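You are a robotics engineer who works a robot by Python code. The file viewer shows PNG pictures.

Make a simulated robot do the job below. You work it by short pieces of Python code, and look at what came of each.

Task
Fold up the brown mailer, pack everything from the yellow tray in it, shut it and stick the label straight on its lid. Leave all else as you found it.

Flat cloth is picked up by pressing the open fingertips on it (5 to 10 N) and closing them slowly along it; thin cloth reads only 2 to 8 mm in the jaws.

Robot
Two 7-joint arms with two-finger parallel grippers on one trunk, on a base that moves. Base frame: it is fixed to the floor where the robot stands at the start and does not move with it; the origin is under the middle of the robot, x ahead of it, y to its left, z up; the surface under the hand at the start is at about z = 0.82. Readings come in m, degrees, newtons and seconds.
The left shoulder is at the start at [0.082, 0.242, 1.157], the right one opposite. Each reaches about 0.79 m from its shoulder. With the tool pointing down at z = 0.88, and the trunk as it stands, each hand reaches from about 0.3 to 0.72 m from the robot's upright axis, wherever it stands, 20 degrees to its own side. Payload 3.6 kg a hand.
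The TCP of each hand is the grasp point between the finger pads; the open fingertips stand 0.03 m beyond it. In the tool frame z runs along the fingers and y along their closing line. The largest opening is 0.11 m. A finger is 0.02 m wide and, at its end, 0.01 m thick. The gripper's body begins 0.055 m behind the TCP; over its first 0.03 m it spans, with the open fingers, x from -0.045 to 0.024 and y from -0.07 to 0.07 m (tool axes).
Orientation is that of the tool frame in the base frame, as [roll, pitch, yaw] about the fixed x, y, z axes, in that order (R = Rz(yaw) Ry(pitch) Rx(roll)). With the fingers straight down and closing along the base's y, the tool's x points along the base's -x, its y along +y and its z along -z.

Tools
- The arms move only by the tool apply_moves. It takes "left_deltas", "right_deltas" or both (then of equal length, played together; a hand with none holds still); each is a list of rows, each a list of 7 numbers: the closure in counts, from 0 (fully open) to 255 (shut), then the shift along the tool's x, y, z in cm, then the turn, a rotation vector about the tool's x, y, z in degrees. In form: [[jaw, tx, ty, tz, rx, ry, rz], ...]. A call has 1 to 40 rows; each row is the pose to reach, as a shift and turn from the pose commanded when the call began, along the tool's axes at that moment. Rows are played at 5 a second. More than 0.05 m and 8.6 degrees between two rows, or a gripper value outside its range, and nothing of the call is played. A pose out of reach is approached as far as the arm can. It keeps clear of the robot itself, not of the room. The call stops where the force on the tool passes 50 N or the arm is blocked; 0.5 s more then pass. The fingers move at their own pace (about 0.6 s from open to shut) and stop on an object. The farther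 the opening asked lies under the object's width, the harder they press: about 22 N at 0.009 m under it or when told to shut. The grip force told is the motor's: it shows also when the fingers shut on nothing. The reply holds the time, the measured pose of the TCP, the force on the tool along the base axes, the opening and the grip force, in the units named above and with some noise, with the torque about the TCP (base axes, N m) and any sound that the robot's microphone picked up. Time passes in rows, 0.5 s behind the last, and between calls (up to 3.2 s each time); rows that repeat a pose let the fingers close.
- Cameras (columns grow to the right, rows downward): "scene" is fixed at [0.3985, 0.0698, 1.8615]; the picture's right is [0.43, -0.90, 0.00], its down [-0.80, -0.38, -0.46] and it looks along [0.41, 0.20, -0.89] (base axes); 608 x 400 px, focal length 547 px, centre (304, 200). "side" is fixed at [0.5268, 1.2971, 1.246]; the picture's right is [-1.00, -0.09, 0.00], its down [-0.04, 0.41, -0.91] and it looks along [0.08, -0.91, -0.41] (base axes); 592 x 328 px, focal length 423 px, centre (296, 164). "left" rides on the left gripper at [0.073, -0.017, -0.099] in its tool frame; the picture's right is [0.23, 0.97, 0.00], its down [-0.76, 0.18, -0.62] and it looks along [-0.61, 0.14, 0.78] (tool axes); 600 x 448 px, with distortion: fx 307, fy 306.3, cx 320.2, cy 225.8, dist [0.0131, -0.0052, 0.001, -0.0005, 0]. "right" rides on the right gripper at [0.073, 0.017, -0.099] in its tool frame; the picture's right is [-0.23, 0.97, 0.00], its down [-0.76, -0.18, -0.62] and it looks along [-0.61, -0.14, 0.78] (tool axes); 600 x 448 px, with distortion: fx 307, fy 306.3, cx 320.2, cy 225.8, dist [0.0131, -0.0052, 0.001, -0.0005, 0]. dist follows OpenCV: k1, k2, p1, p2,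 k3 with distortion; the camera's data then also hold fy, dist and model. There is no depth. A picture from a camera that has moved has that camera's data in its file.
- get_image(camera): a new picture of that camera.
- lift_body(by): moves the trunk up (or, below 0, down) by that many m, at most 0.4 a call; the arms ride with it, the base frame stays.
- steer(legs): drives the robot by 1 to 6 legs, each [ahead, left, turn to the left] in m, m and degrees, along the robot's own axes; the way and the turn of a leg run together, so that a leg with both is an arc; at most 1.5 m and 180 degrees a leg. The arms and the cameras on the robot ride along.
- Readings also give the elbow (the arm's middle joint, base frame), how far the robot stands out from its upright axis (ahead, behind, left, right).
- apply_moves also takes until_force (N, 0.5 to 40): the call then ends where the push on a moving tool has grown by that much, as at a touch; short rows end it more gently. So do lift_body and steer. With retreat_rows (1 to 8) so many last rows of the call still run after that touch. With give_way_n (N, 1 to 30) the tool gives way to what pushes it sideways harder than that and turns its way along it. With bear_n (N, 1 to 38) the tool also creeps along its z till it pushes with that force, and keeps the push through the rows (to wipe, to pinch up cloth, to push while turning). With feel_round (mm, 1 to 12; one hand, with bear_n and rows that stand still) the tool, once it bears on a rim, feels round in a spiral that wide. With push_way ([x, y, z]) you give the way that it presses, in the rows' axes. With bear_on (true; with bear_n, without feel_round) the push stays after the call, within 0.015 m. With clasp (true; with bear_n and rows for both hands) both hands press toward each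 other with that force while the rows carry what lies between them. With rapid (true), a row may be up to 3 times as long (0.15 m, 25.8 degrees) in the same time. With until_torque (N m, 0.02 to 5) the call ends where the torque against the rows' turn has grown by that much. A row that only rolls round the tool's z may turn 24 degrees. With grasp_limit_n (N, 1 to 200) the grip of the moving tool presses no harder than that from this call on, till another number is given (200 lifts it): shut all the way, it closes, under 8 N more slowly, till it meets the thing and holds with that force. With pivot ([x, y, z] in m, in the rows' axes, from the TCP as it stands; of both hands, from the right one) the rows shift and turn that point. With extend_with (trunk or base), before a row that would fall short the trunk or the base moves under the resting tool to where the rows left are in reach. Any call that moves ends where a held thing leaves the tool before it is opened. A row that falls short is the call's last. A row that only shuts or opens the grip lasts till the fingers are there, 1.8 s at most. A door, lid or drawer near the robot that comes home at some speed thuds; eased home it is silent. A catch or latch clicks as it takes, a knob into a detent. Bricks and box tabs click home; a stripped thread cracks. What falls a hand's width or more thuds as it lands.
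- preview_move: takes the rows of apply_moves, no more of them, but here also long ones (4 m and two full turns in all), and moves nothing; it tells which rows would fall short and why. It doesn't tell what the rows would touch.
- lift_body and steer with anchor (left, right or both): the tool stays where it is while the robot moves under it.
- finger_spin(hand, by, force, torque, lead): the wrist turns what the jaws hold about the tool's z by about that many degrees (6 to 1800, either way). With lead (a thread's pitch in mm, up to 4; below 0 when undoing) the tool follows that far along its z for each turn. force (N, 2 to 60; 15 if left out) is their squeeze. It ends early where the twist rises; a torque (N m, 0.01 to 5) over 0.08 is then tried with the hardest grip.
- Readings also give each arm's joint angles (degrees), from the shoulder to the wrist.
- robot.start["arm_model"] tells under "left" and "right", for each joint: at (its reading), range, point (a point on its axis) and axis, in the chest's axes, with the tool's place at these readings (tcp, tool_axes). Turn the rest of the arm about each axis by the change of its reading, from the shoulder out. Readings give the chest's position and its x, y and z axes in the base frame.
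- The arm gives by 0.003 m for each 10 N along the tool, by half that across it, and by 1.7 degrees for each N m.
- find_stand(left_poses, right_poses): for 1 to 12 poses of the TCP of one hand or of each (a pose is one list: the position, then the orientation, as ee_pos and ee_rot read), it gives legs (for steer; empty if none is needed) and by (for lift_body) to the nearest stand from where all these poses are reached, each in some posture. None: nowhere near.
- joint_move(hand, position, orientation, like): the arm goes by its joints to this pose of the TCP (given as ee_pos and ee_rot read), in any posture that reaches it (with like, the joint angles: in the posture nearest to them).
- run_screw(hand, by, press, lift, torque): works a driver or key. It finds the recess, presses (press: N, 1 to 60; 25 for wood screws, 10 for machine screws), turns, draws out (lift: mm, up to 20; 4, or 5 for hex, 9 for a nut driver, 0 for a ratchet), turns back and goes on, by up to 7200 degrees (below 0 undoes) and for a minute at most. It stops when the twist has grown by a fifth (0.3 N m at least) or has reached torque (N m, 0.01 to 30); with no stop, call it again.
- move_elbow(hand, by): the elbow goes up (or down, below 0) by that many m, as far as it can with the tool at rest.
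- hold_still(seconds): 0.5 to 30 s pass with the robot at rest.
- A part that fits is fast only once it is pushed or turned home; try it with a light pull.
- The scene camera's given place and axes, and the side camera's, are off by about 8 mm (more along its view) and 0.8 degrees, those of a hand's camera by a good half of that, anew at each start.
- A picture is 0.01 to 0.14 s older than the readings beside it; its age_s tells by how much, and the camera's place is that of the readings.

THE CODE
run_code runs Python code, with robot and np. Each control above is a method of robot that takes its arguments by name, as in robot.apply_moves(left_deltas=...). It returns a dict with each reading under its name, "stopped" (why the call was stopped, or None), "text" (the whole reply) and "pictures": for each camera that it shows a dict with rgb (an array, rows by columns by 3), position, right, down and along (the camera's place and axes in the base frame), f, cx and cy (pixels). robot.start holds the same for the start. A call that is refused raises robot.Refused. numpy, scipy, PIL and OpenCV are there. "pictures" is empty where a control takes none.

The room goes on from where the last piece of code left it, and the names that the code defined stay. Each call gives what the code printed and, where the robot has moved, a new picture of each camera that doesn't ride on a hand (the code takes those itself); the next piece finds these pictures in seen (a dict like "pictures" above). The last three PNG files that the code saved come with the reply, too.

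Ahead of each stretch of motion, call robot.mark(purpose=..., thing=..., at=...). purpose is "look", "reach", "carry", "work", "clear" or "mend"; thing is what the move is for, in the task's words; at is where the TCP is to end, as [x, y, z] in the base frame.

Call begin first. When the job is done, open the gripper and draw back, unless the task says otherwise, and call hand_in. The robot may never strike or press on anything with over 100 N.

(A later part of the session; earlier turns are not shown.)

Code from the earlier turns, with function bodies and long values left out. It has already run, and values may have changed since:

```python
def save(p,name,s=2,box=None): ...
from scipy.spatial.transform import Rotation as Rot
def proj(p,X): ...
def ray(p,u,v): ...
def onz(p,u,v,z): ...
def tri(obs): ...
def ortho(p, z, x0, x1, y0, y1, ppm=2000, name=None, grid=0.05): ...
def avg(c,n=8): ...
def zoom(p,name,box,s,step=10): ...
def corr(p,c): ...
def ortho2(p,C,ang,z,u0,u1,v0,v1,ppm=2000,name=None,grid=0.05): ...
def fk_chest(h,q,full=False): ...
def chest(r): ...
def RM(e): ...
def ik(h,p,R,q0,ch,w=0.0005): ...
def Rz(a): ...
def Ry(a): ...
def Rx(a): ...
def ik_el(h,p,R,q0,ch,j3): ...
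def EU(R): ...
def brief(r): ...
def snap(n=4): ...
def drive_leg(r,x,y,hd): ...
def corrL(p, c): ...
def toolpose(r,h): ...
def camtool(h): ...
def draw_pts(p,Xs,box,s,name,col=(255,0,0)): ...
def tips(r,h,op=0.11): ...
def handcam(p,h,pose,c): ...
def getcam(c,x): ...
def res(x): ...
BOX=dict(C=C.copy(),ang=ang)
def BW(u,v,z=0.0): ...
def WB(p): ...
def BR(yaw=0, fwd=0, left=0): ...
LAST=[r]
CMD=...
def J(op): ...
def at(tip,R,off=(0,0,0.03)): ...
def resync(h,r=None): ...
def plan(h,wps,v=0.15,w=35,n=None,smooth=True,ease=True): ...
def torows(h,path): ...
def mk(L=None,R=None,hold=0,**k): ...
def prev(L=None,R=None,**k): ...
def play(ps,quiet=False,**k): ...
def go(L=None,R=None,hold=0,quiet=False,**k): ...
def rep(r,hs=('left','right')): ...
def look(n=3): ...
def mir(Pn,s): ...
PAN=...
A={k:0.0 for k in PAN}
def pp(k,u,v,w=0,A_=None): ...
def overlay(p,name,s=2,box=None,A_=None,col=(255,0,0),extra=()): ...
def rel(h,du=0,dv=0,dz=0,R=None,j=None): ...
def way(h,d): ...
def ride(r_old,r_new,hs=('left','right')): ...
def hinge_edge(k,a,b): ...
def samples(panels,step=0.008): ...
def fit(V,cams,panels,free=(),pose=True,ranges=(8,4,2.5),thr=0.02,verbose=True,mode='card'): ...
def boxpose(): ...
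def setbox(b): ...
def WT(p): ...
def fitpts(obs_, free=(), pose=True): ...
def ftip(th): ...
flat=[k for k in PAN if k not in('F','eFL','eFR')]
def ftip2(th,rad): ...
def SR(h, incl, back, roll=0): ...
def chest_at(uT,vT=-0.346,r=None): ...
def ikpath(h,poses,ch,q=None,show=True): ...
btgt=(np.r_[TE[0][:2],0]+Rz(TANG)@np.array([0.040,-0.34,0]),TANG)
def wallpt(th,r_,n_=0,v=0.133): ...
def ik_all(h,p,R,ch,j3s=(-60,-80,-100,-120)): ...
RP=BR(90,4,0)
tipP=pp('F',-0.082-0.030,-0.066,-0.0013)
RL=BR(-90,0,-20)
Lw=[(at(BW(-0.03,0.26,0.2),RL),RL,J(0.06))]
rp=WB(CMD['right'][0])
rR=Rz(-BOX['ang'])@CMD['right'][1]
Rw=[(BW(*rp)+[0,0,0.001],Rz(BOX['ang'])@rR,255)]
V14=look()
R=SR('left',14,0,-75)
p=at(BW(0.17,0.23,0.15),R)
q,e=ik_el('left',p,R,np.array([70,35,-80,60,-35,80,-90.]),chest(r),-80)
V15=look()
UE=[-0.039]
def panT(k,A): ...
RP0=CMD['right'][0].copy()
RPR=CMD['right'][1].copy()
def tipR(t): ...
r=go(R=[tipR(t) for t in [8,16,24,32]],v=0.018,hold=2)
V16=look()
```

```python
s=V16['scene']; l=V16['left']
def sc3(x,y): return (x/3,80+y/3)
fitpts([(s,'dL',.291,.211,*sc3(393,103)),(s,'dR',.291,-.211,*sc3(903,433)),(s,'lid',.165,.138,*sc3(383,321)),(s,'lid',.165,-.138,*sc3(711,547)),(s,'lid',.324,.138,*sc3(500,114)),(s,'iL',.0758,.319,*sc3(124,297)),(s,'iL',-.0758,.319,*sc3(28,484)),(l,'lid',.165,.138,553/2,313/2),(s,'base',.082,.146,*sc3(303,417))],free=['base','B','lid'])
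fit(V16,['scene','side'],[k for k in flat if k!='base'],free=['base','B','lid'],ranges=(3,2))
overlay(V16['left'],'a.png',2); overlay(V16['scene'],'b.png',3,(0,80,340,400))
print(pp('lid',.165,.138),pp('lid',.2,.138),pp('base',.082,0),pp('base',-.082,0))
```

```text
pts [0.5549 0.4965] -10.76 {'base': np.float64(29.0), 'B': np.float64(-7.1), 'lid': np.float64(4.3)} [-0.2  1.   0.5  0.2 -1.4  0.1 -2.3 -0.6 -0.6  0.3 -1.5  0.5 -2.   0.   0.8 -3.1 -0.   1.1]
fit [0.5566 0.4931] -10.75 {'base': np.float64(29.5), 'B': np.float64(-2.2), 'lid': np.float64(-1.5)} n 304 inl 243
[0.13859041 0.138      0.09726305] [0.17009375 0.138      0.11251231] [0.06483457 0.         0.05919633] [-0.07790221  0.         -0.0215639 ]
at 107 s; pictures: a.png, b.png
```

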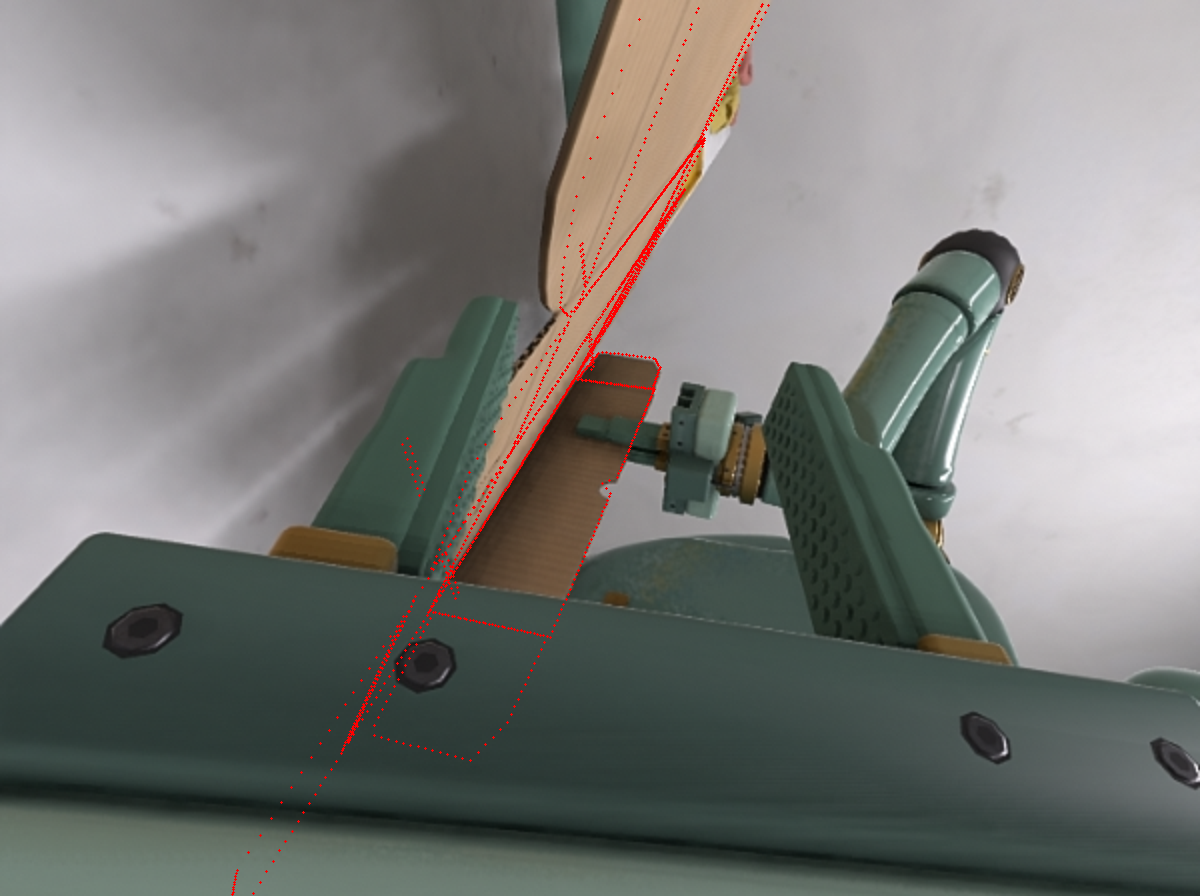

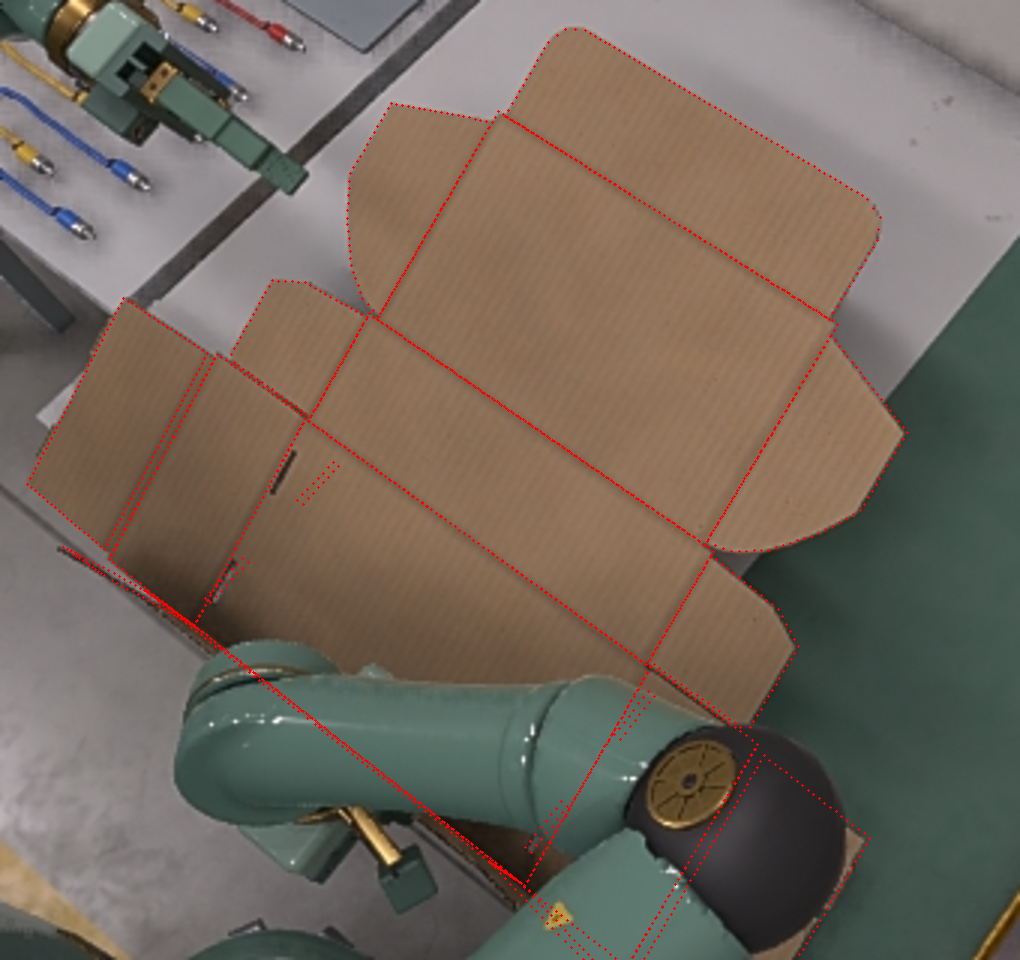

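```python
A['base']=29.2; A['B']=-4; A['lid']=0.5; A['F']=115
def onpanel(k,u,v,w,Rl,A_=None,off=(0,0,0.03)):
    Rk,t=panT(k,A_ or A); R=Rz(BOX['ang'])@Rk@Rl
    return at(BW(*(Rk@np.array([u,v,w])+t)),R,off),R
RlidL=np.array([[1.,0,0],[0,0,1],[0,-1,0]]).T   # x along +u, y along the normal, z inward
print(np.linalg.det(RlidL))
w1=onpanel('lid',0.2,0.218,0.002,RlidL); w2=onpanel('lid',0.2,0.124,-0.0015,RlidL)
Lw=[(*w1,J(0.05)),(*w2,J(0.03))]
prev(Lw)
robot.mark(purpose='reach',thing='brown mailer: lid corner',at=w2[0].tolist())
r=go(Lw,v=0.1)
V17=look(); overlay(V17['left'],'a.png',2)
```

```text
1.0
7 rows: every row is in reach
t 109.3 stopped: None
  left tip(uvz) [0.1719 0.1242 0.1074] err mm [-0.6  0.2 -0.3] deg 0.3 F [ 0.2 -0.4  0.2] T [-0.03  0.    0.02] op 0.0302 g 0.1 q [ 67.  35. -70.  56. -42.  86. -66.]
  right tip(uvz) [-0.0812 -0.0647  0.0082] err mm [-0.2  1.  -0.3] deg 0.2 F [-1.9  1.   5.2] T [-0.18  0.01 -0.02] op 0.0028 g 22.4 q [ 106.   20. -119.  132.   95.  -81.   50.]
  > left joints allow a turn about the tool's z of: [110.0, -270.0]
at 109 s; pictures: scene, side, a.png
```

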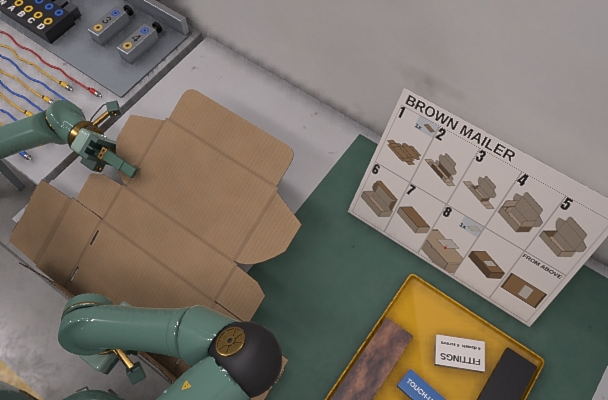

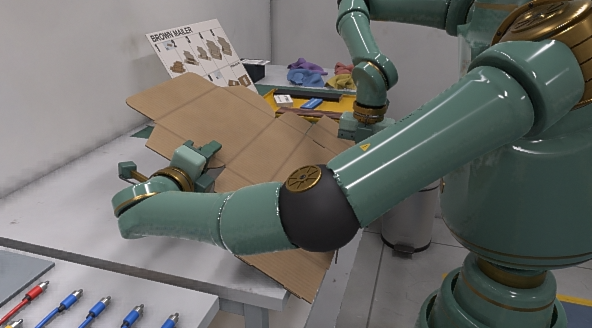

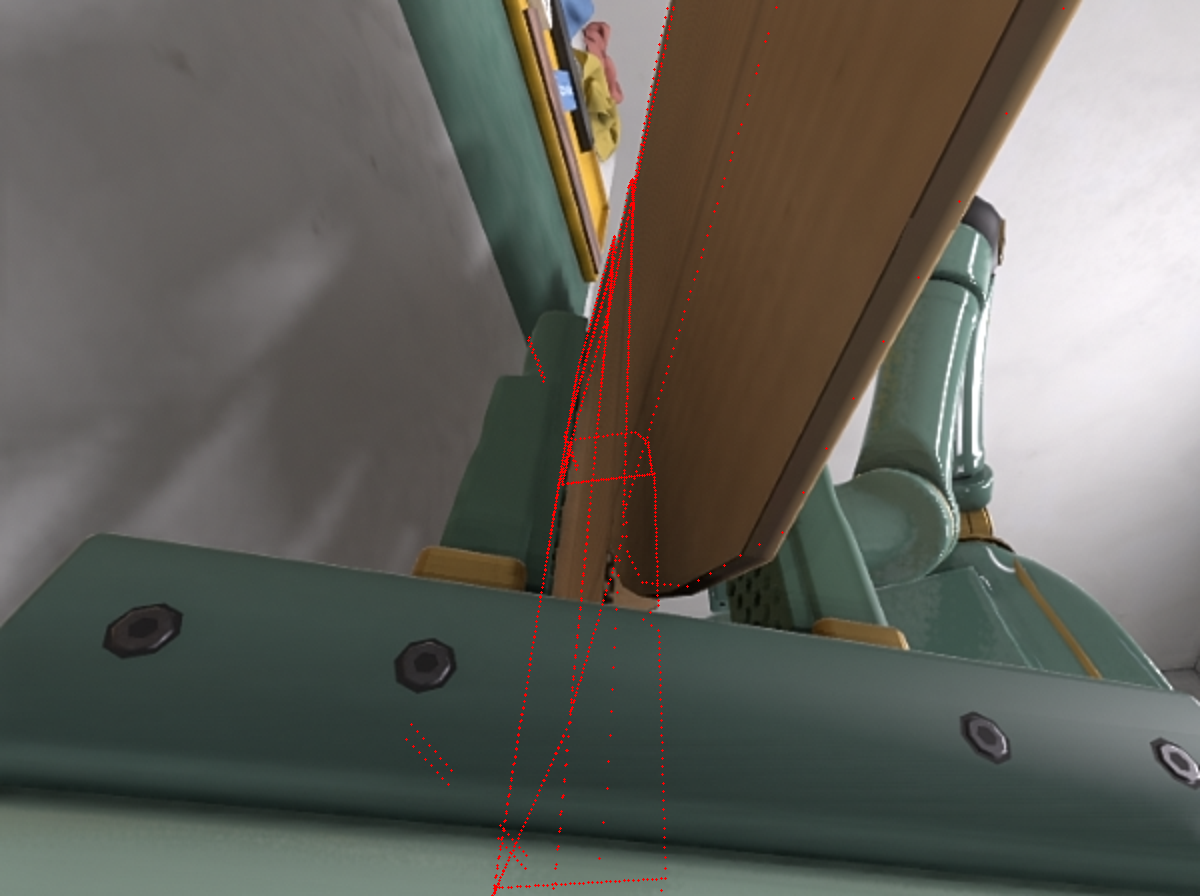

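```python
r=go([rel('left',j=255)],n=1,hold=1)
def lidpose(t,B,ld,dr=0):
    A_={**A,'base':t,'B':B,'lid':ld}; return (*onpanel('lid',0.2+dr,0.124,-0.0015,RlidL,A_),255)
ks=np.linspace(0,1,7)[1:]
Lw=[lidpose(29.2*(1-k),-4+66*k,0.5+3*np.sin(np.pi*k)) for k in ks]; Rw=[tipR(32*(1-k)) for k in ks]
def direct(ws,h,n):
    return plan(h,ws,n=n)
def sync_path(fL,fR,n,ease=True):
    s=np.arange(1,n+1)/n
    if ease: s=0.6*s+0.4*(3*s*s-2*s**3)
    out={}
    if fL: out['left']=[fL(k) for k in s]
    if fR: out['right']=[fR(k) for k in s]
    return out
ps=sync_path(lambda k:lidpose(29.2*(1-k),-4+66*k,0.5+3*np.sin(np.pi*k)),lambda k:tipR(32*(1-k)),14)
for h in ps: ps[h]+=[ps[h][-1]]*2
robot.mark(purpose='work',thing='brown mailer: fold the back wall up',at=ps['left'][-1][0].tolist())
r=play(ps)
A.update(base=0,B=62,lid=0,F=86)
V18=look(); overlay(V18['scene'],'b.png',3,(0,80,340,400)); overlay(V18['side'],'a.png',3,(100,0,420,328))
```

```text
t 110.1 stopped: None
  left tip(uvz) [0.1719 0.1242 0.1078] err mm [-0.5  0.2 -0. ] deg 0.2 F [-0.9  1.4  0.1] T [ 0.01 -0.03 -0.23] op 0.0025 g 22.1 q [ 67.  35. -70.  56. -42.  86. -66.]
  right tip(uvz) [-0.0812 -0.0648  0.0081] err mm [-0.2  0.9 -0.4] deg 0.2 F [-1.1 -0.   6.1] T [0.19 0.01 0.01] op 0.0028 g 22.4 q [ 106.   20. -119.  132.   95.  -81.   50.]
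  > left_mean force: [-0.47, -0.33, -0.28]
  > right_mean force: [-1.7, 1.23, 5.37]
  > left joints allow a turn about the tool's z of: [110.0, -270.0]
t 113.6 stopped: None
  left tip(uvz) [0.1404 0.1261 0.1058] err mm [1.7 2.1 2.1] deg 0.6 F [6.2 3.6 1.7] T [-0.21 -0.04  0.08] op 0.0025 g 22.2 q [ 60.  40. -64.  69. -44.  79. -99.]
  right tip(uvz) [-0.0888 -0.0645  0.0285] err mm [-1.7  1.2 -3. ] deg 0.9 F [-5.9 -4.4  0. ] T [-0.1   0.36  0.18] op 0.0028 g 21.8 q [ 109.   20. -117.  134.   99.  -82.   50.]
  > left_mean force: [6.28, 2.98, 1.74]
  > right_mean force: [-6.54, -2.98, -0.12]
  > left joints allow a turn about the tool's z of: [80.0, -310.0]
  > right joints allow a turn about the tool's z of: [120.0, -230.0]
at 114 s; pictures: scene, side, b.png, a.png
```

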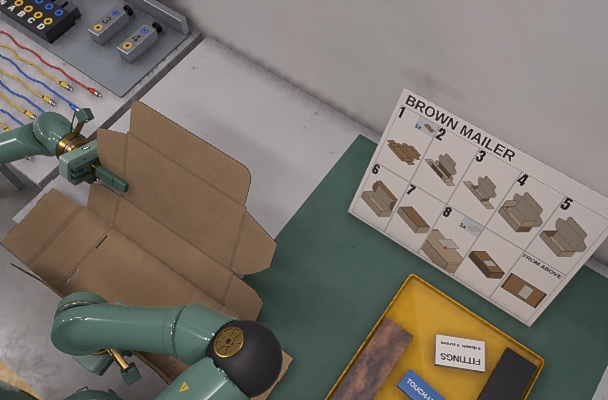

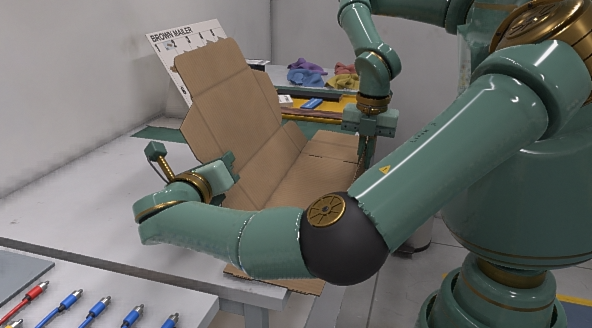

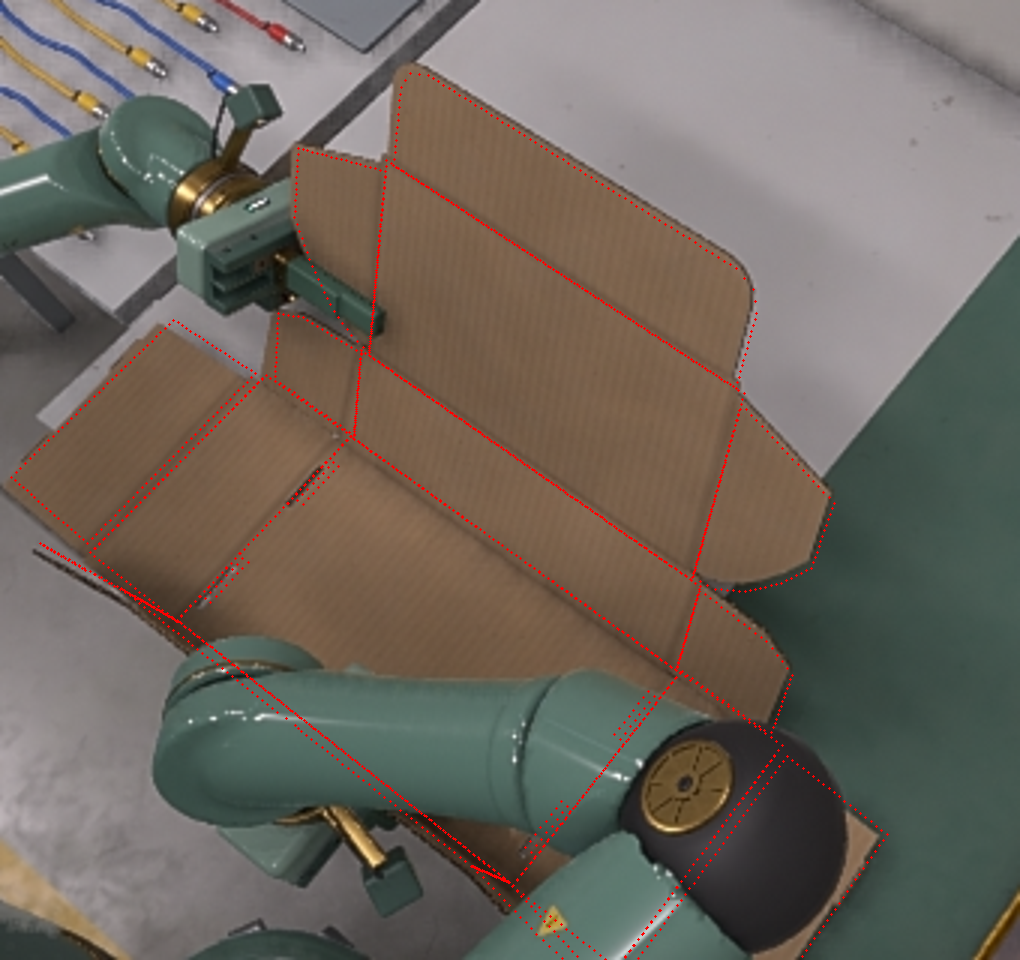

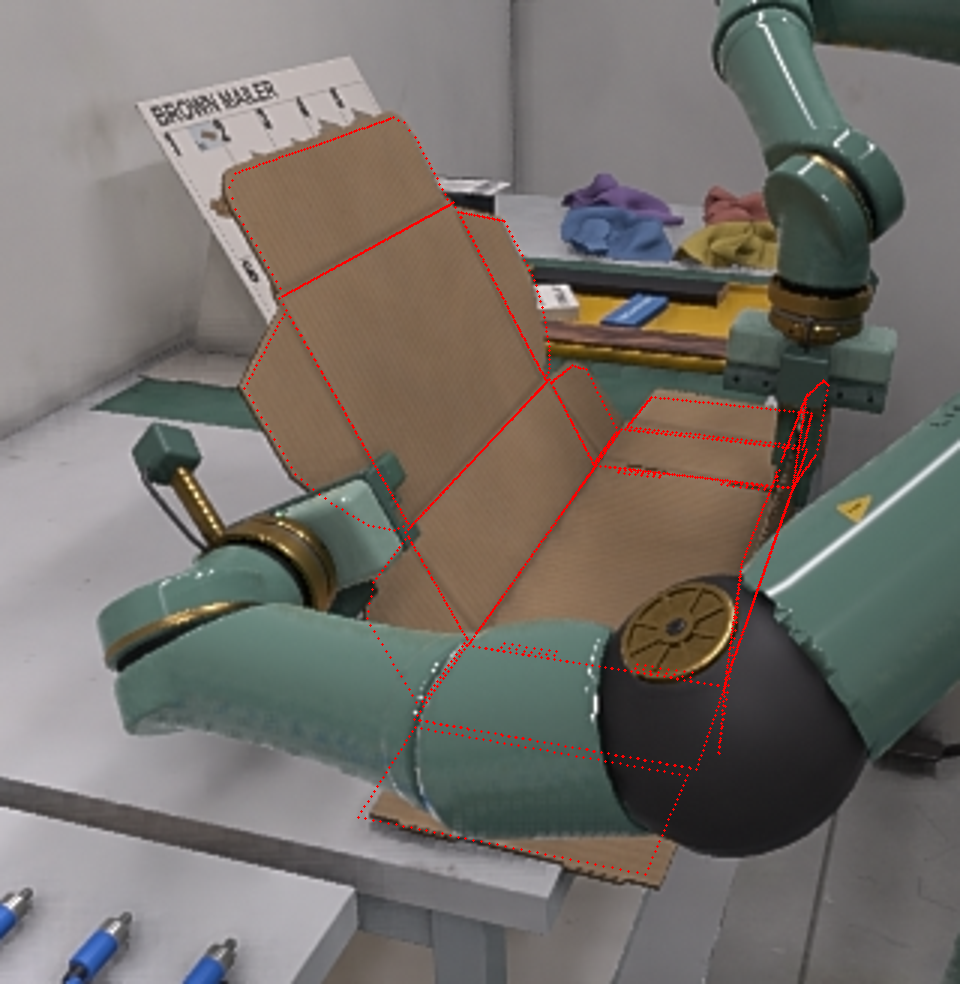

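```python
RP1=CMD['right'][0].copy()
ps=sync_path(lambda k:lidpose(0,62+42*k,-3*k,-0.001*k),lambda k:(RP1+np.array([0,0,0.002*k]),RPR,255),9)
for h in ps: ps[h]+=[ps[h][-1]]*2
robot.mark(purpose='work',thing='brown mailer: fold the back wall up',at=ps['left'][-1][0].tolist())
r=play(ps)
A.update(B=104,lid=-3)
V19=look(); overlay(V19['scene'],'b.png',3,(0,80,340,400)); overlay(V19['side'],'a.png',3,(100,0,420,328))
```

```text
t 115.9 stopped: None
  left tip(uvz) [0.0572 0.1253 0.1154] err mm [0.2 1.3 1.1] deg 0.5 F [2.3 4.1 5.4] T [ 0.05 -0.12  0.14] op 0.0025 g 21.9 q [  45.   51.  -53.   94.  -46.   68. -129.]
  right tip(uvz) [-0.0881 -0.0654  0.0323] err mm [-1.1  0.2 -1.2] deg 0.6 F [-2.1 -3.4  0. ] T [-0.07  0.19  0.09] op 0.0028 g 21.8 q [ 109.   20. -117.  134.   99.  -82.   50.]
  > left_mean force: [3.09, 3.82, 4.84]
  > right_mean force: [-3.7, -2.79, 0.03]
  > left joints allow a turn about the tool's z of: [50.0, -350.0]
  > right joints allow a turn about the tool's z of: [120.0, -230.0]
at 116 s; pictures: scene, side, b.png, a.png
```

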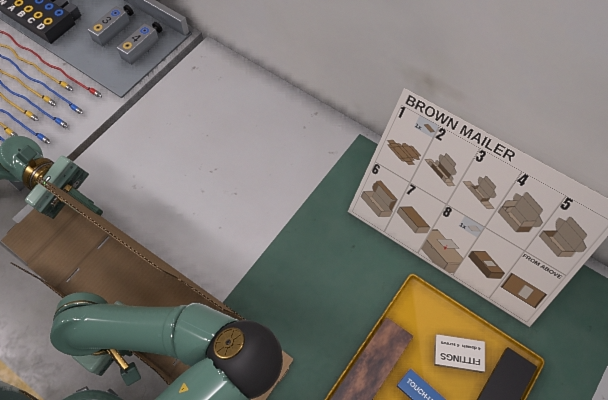

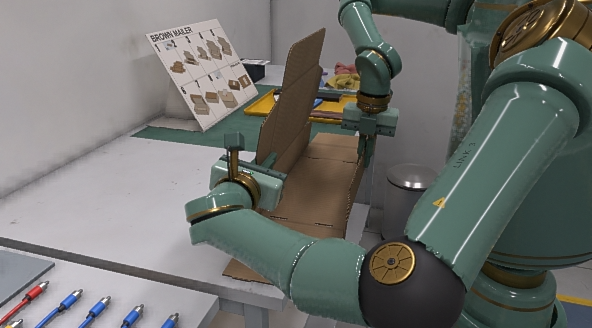

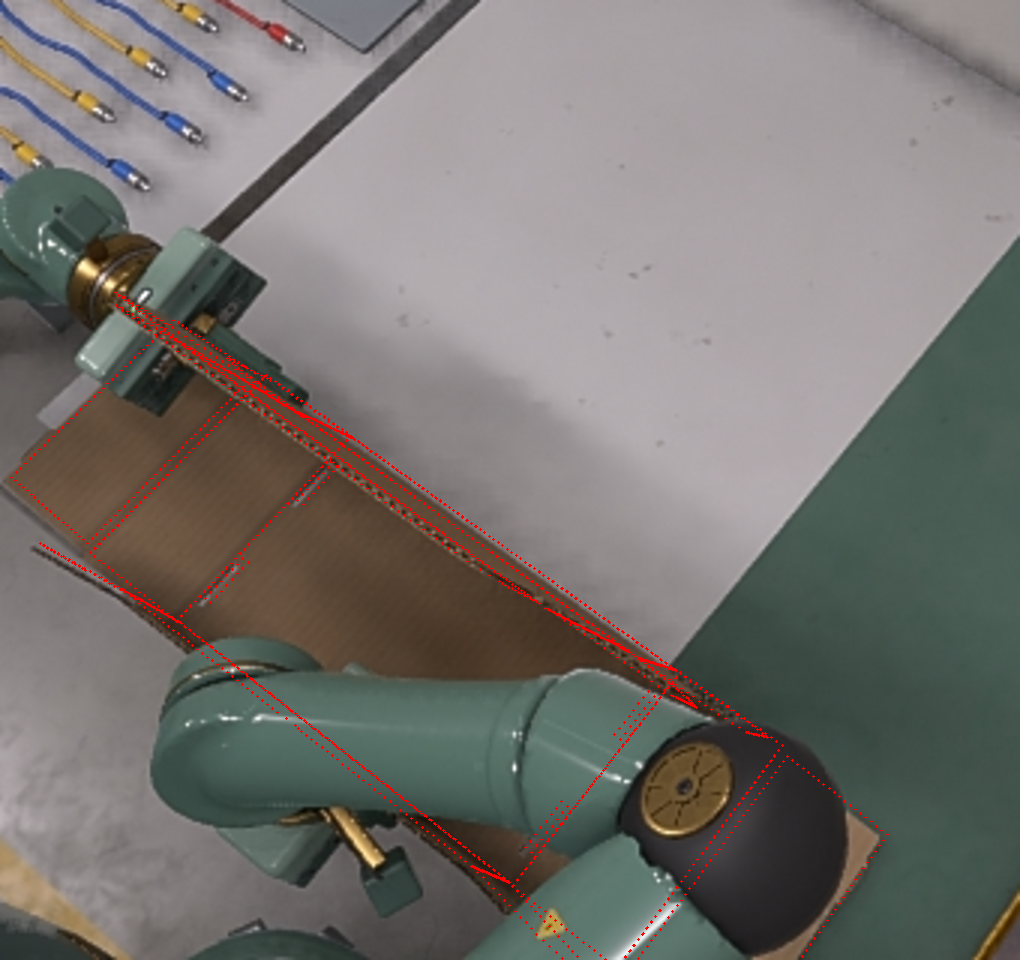

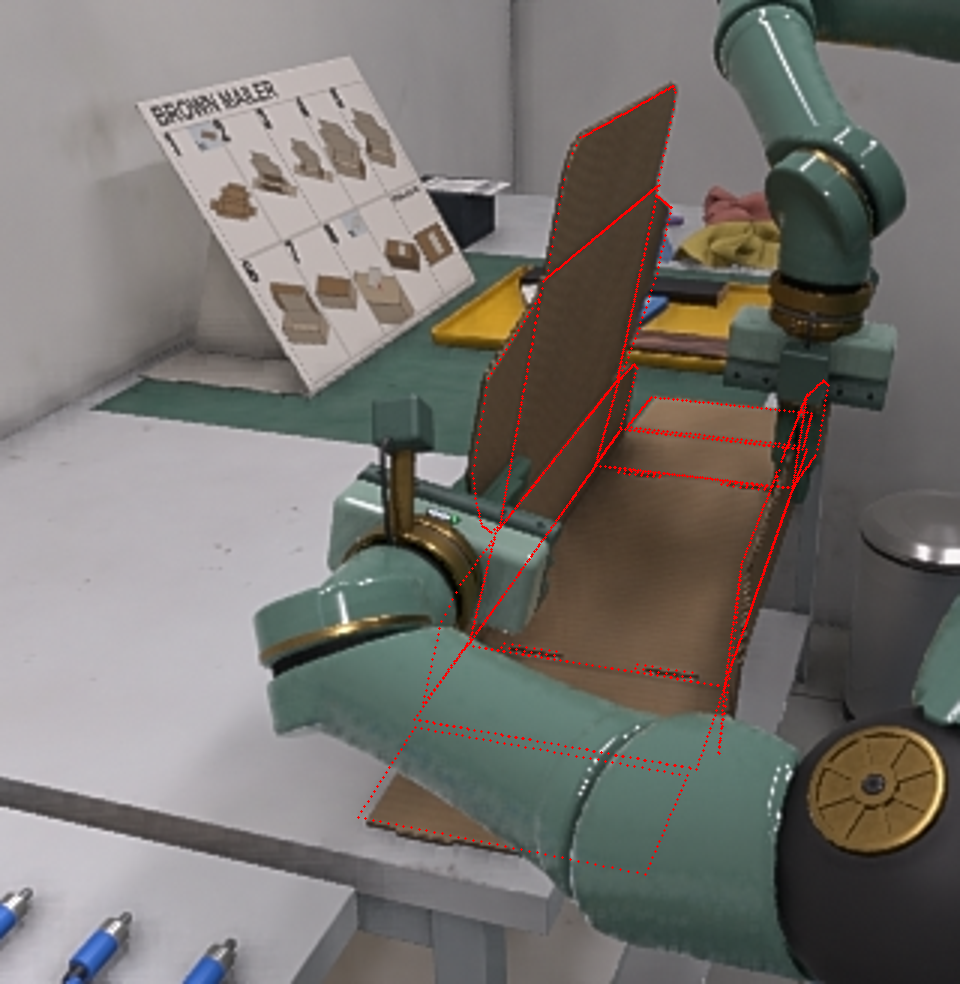

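```python
RE=BR(80,0,0)
Rw=[rel('right',j=J(0.025),dz=0.008),rel('right',dz=0.062,dv=-0.03,j=J(0.025)),(at(BW(-0.10,-0.2,0.10),RE),RE,J(0.01)),(at(BW(-0.105,-0.30,0.095),RE),RE,255)]
robot.mark(purpose='clear',thing='brown mailer: front wall',at=Rw[-1][0].tolist())
r=go([rel('left',dz=-0.001)],[rel('right',j=J(0.025))],n=1,quiet=True)
r=go(R=Rw,v=0.18)
V20=look(); fit(V20,['scene','side'],['oL','iL','oR','iR','sL','sR'],ranges=(5,3,2))
overlay(V20['scene'],'b.png',3,(0,80,340,400))
ps=sync_path(lambda k:lidpose(0,104+36*k,-3-5*k,-0.002),None,8)
print(robot.preview_move(left_deltas=torows('left',ps['left']))['text'])
```

```text
t 118.7 stopped: None
  left tip(uvz) [0.0577 0.1241 0.1162] err mm [0.9 0.1 2.8] deg 0.5 F [ 0.7 -1.4  7.6] T [ 0.07 -0.03  0.05] op 0.0025 g 22.1 q [  45.   51.  -53.   94.  -46.   68. -129.]
  right tip(uvz) [-0.0887 -0.1399  0.0967] err mm [ 15.1 160.2   1.7] deg 5.5 F [-0.2 -0.7 -0.3] T [-0.   -0.03  0.03] op 0.0127 g 0.1 q [ 122.   39. -116.  144.  112.  -84.   42.]
  > right hand out of reach, approached as far as the arm can: row 5 (row 5: joint 4 at its end (1 is at the shoulder); short by 0.04 m and 3.0 degrees)
  > right joints allow a turn about the tool's z of: [150.0, -250.0]
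fit [0.5504 0.4976] -10.66 {} n 94 inl 58
every row is in reach
at 119 s; pictures: scene, side, b.png
```

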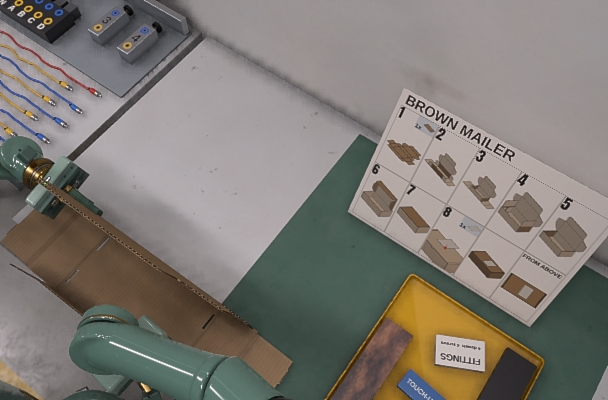

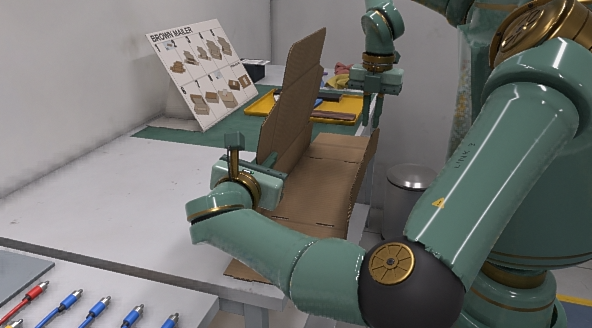

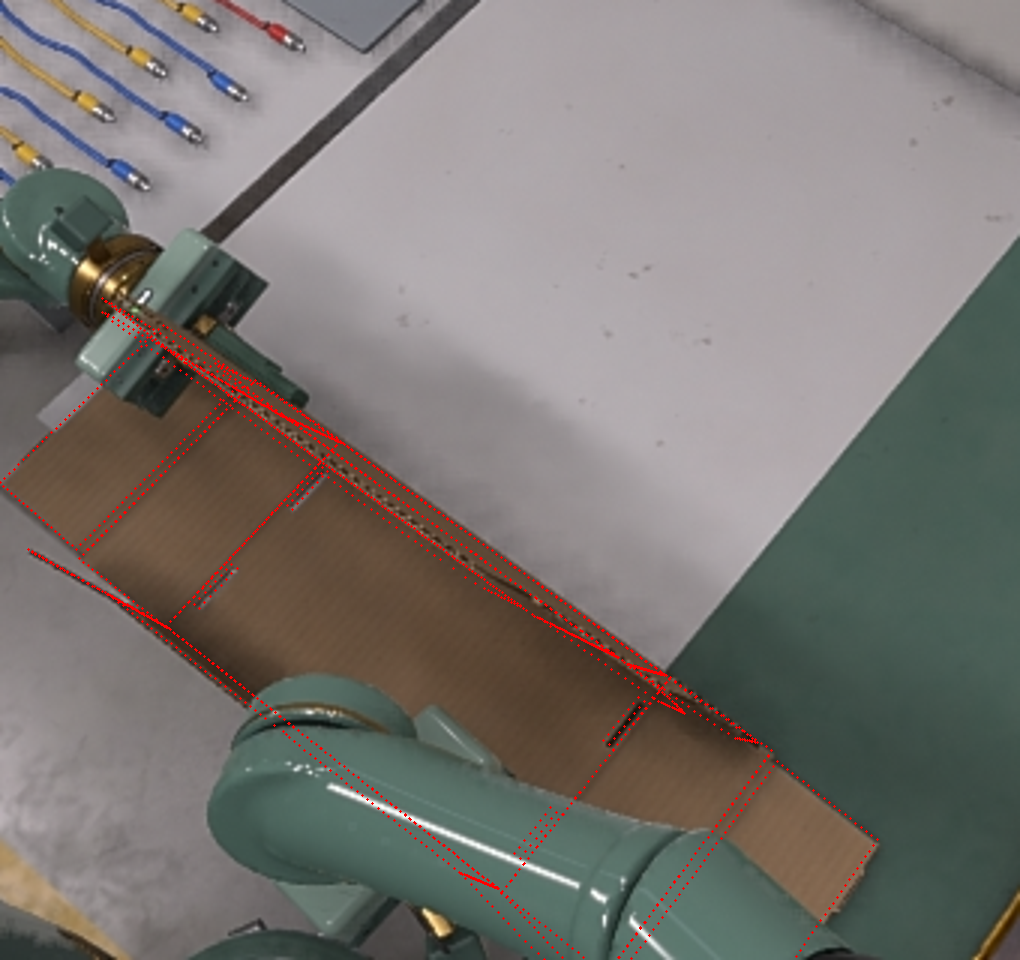

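```python
robot.mark(purpose='reach',thing='brown mailer: right front ear',at=BW(-0.15,-0.24,0.075).tolist())
r=robot.steer(legs=[[-0.10,0,0]],anchor='left'); LAST[0]=r; resync('right'); rep(r); print(WT(r['chest position']))
V21=look(); fit(V21,['scene','side'],['oL','iL','oR','iR','sL','sR'],ranges=(5,3,2))
resync('left'); lc=WB(CMD['left'][0]+CMD['left'][1]@[0,0,0.03]); print(lc)
def lidpose2(B,ld,dr=0,v=None):
    A_={**A,'base':0,'B':B,'lid':ld}; return (*onpanel('lid',0.2+dr,lc[1] if v is None else v,-0.0015,RlidL,A_),255)
for B in [97,99,101]: w=lidpose2(B,2,-0.003); print(B,WB(w[0]+w[1]@[0,0,0.03]),np.degrees(Rot.from_matrix(w[1].T@CMD['left'][1]).as_rotvec()))
overlay(V21['scene'],'b.png',3,(0,80,340,400))
```

```text
t 121.3 stopped: None
  left tip(uvz) [0.0658 0.1207 0.1166] err mm [1.9 0.  3.3] deg 0.4 F [ 1.6 -0.7  7.8] T [ 0.11 -0.06  0.  ] op 0.0025 g 22.1 q [  59.   36.  -56.   64.  -53.   85. -135.]
  right tip(uvz) [-0.1811 -0.1456  0.0974] err mm [0. 0. 0.] deg 0.0 F [-0.4 -0.6 -0.5] T [-0.02  0.02  0.01] op 0.0127 g 0.1 q [ 122.   39. -116.  144.  113.  -84.   42.]
[-0.40316278 -0.34745623  0.3381    ]
fit [0.5495 0.4969] -10.86 {} n 108 inl 71
[0.06594825 0.12200046 0.11539187]
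97 [0.06836047 0.12200046 0.11422201] [-0.02601773  0.12518657  2.39934086]
99 [0.06438249 0.12200046 0.11367642] [-0.02382727  0.12561265  0.39934169]
101 [0.06042597 0.12200046 0.11299232] [-0.02163206  0.1260132  -1.60065748]
at 121 s; pictures: scene, side, b.png
```

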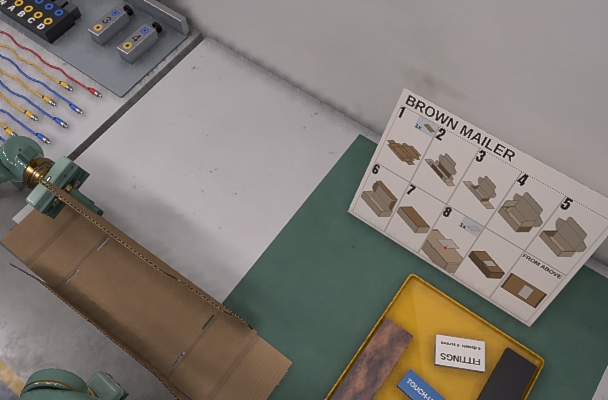

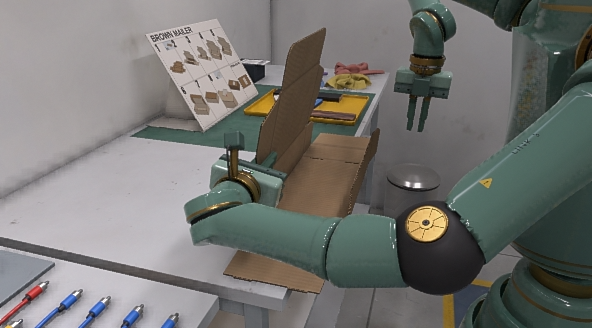

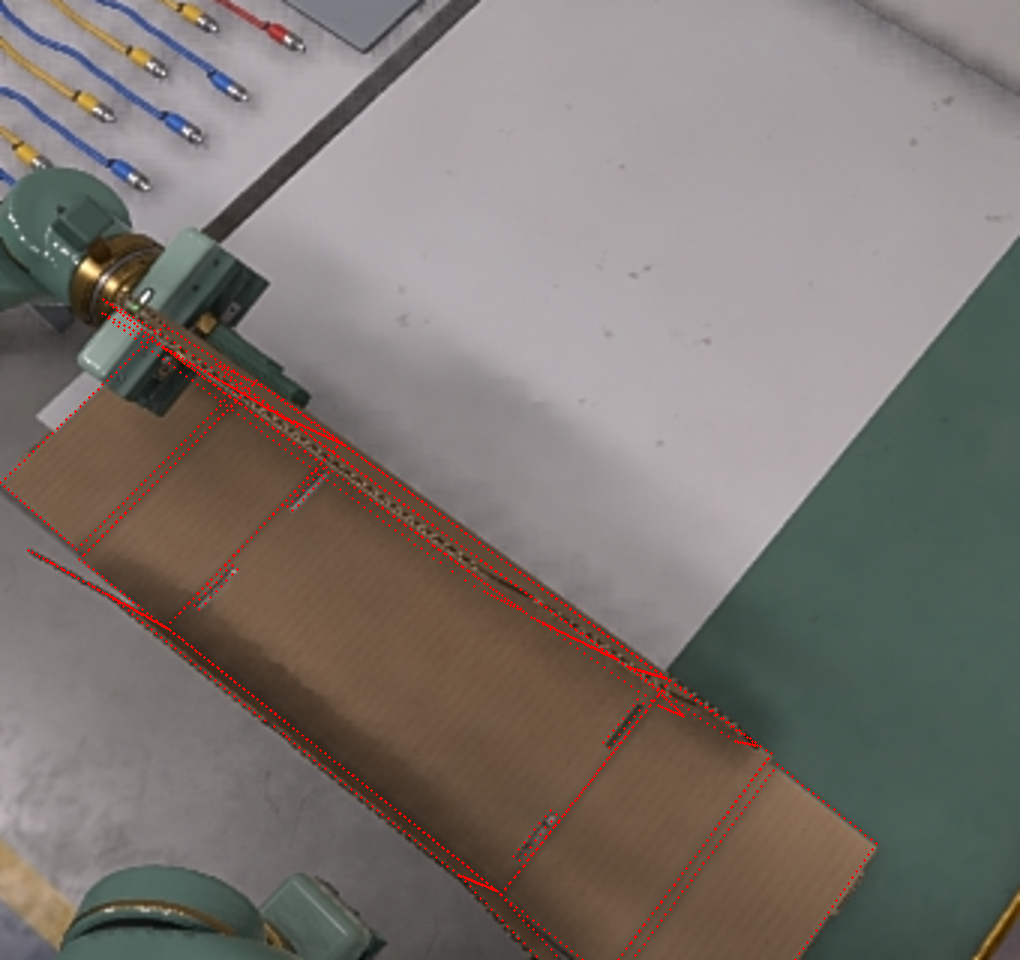

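```python
RE=BR(70,8,0)
ps=sync_path(lambda k:lidpose2(98+42*k,3-11*k,-0.0015-0.0005*k),None,10)
ps['right']=plan('right',[(at(BW(-0.15,-0.225,0.045),RE),RE,255)],n=10)
for h in ps: ps[h]+=[ps[h][-1]]*2
print(robot.preview_move(**{h+'_deltas':torows(h,x) for h,x in ps.items()})['text'])
robot.mark(purpose='work',thing='brown mailer: overfold the back wall',at=ps['left'][-1][0].tolist())
r=play(ps)
A.update(B=139,lid=-7)
V22=look(); overlay(V22['scene'],'b.png',3,(0,80,340,400)); overlay(V22['side'],'a.png',3,(100,0,420,328)); overlay(V22['right'],'c.png',1.5)
```

```text
right hand would fall short: row 2, 3, 4, 5, 6, 7, 8, 9, 10, 11, 12 (row 2: joint 4 at its end (1 is at the shoulder); short by 0.009 m and 2.0 degrees; the last pose is in reach with the trunk moved by 0.05 m; with extend_with the robot looks for a place from which the rows are in reach)
t 122.1 stopped: None
  left tip(uvz) [0.0532 0.1212 0.1149] err mm [55.6 -0.8 36. ] deg 26.1 F [ 0.8 -0.9  4.5] T [0.04 0.07 0.12] op 0.0025 g 21.4 q [  57.   38.  -55.   69.  -53.   82. -137.]
  right tip(uvz) [-0.1758 -0.1519  0.0936] err mm [-22.9  73.3  48.9] deg 15.2 F [-0.2 -0.1  0.2] T [-0.03 -0.03 -0.04] op 0.0 g 17.4 q [ 121.   40. -116.  144.  112.  -84.   42.]
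  > right hand out of reach, approached as far as the arm can: row 2 (row 2: joint 4 at its end (1 is at the shoulder); short by 0.009 m and 2.0 degrees)
  > left joints allow a turn about the tool's z of: [40.0, -350.0]
  > right joints allow a turn about the tool's z of: [140.0, -250.0]
at 122 s; pictures: scene, side, b.png, a.png, c.png
```

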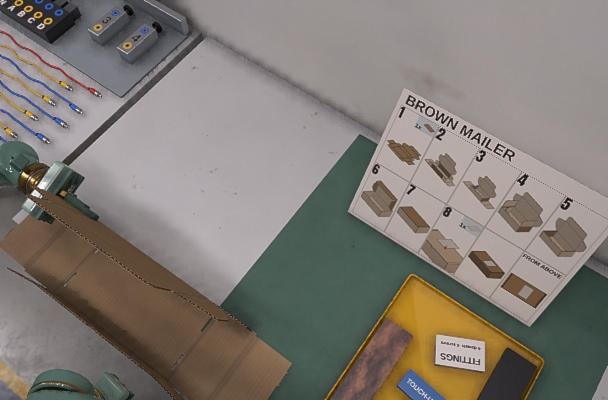

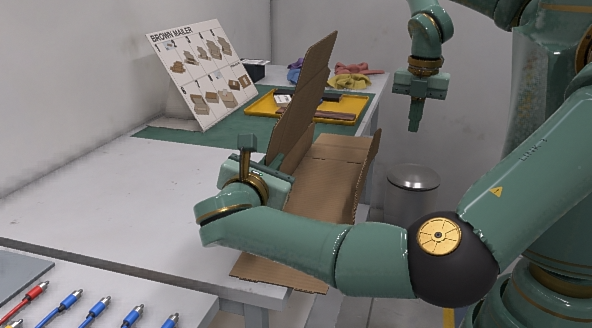

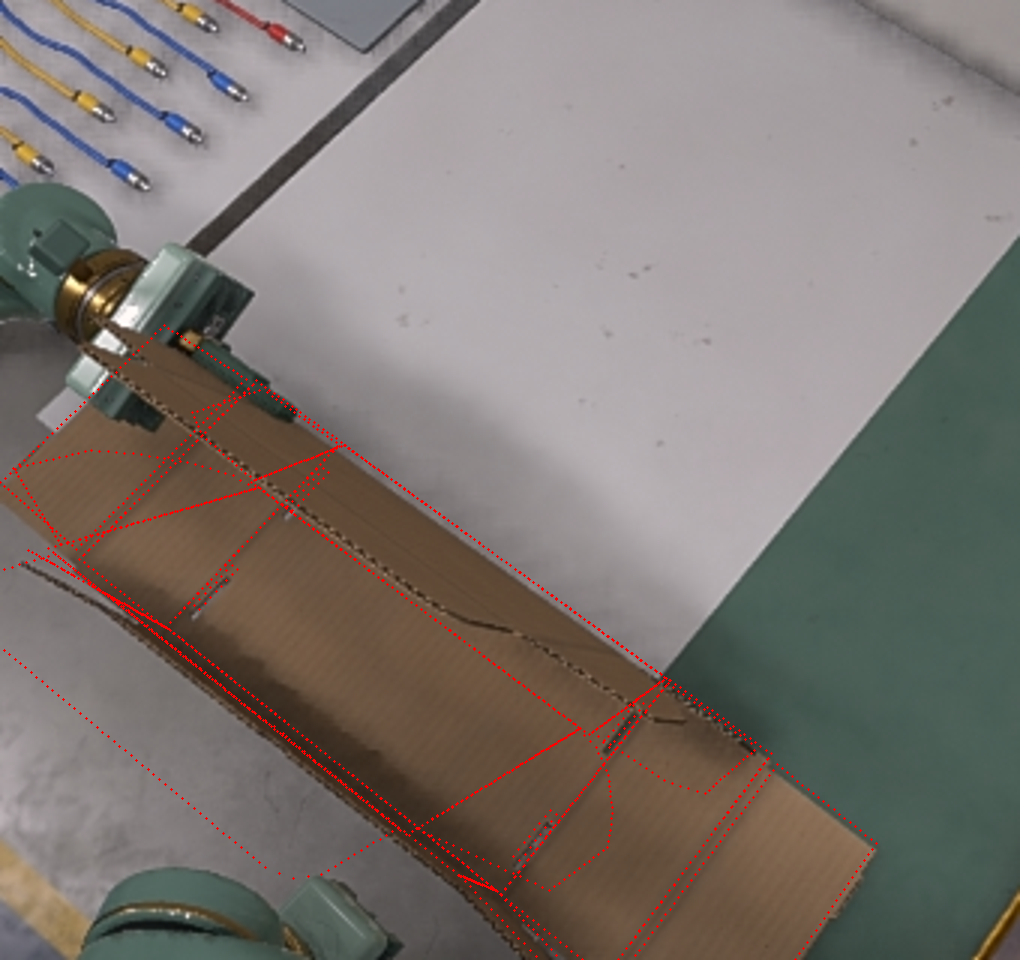

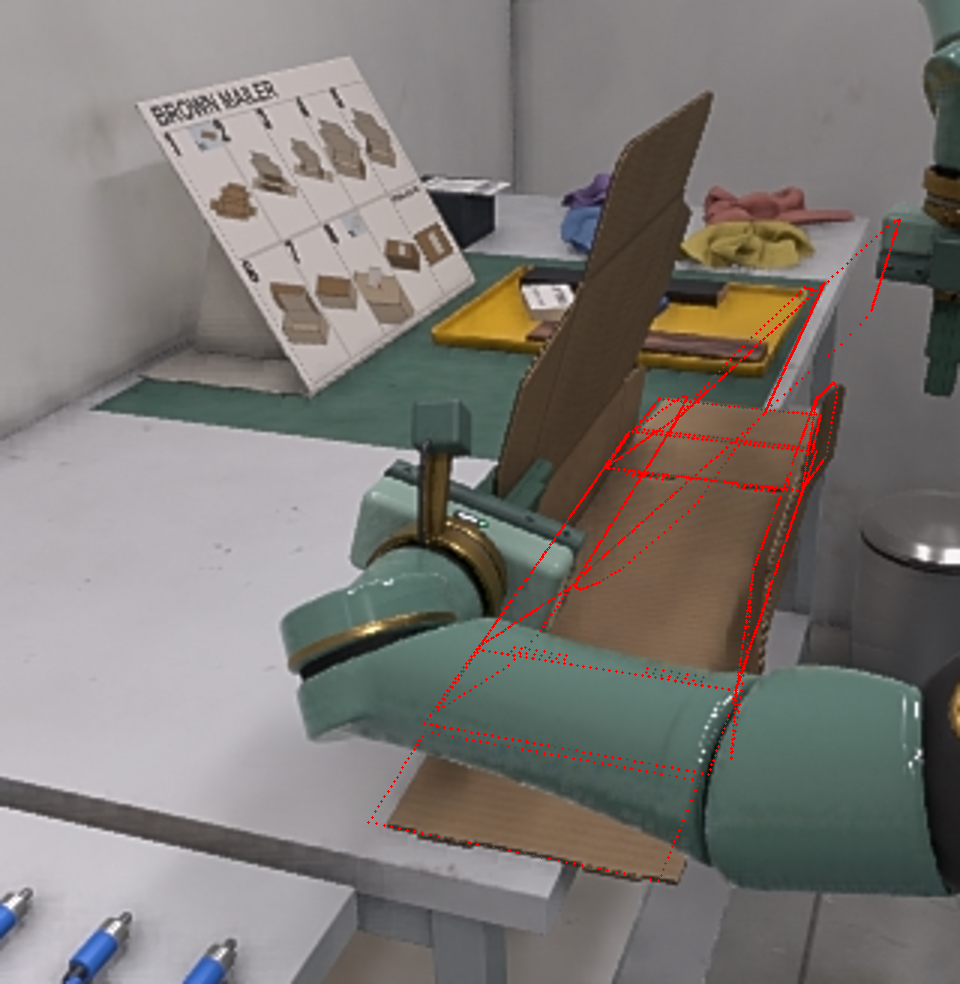

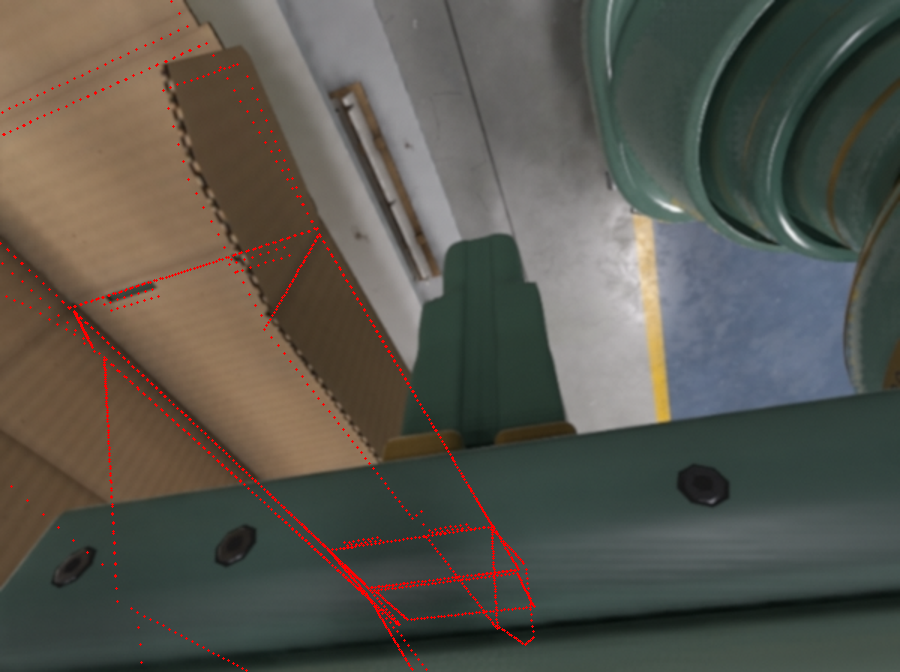

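```python
def play(ps,quiet=False,check=True,**k):
    rows={h+'_deltas':torows(h,x) for h,x in ps.items()}
    if check:
        t=robot.preview_move(**rows)['text']
        if 'every row is in reach' not in t: raise Exception('not played: '+t)
    r=robot.apply_moves(**rows,**k); LAST[0]=r
    for h,x in ps.items():
        CMD[h]=[np.array(x[-1][0]),x[-1][1],x[-1][2]]
        if r['stopped'] or 'bear_n' in k or 'give_way_n' in k or 'out of reach' in r['text']: resync(h,r)
    if not quiet: rep(r,list(ps))
    return r
resync('left'); resync('right'); A.update(B=101,lid=5)
BOX['C']=BW(-0.006,0); fit(V22,['scene','side'],['oL','iL','oR','iR','sL','sR'],ranges=(5,3,2)); print(WT(BW(0,0)))
lc=WB(CMD['left'][0]+CMD['left'][1]@[0,0,0.03]); print(lc)
for B in [99,101,103]: w=lidpose2(B,5,-0.002); print(B,WB(w[0]+w[1]@[0,0,0.03]),np.degrees(Rot.from_matrix(w[1].T@CMD['left'][1]).as_rotvec()))
RE=BR(80,0,22); RE1=BR(84,0,10)
Rw=[(at(BW(-0.135,-0.165,0.075),RE1),RE1,255),(at(BW(-0.125,-0.215,0.04),RE),RE,255)]
prev(R=Rw)
```

```text
fit [0.5437 0.4973] -10.25 {} n 120 inl 82
[ 0.02587116 -0.34019882  0.0026    ]
[0.06012781 0.12152966 0.11423928]
99 [0.06248796 0.12152966 0.11436077] [-0.33324043  0.11733674  1.89988678]
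101 [0.05850871 0.12152966 0.11361015] [-0.33112674  0.12312909 -0.10010688]
103 [0.05455809 0.12152966 0.11272111] [-0.32894578  0.12889649 -2.10010054]
5 rows: every row is in reach
at 122 s; pictures: scene, side
```

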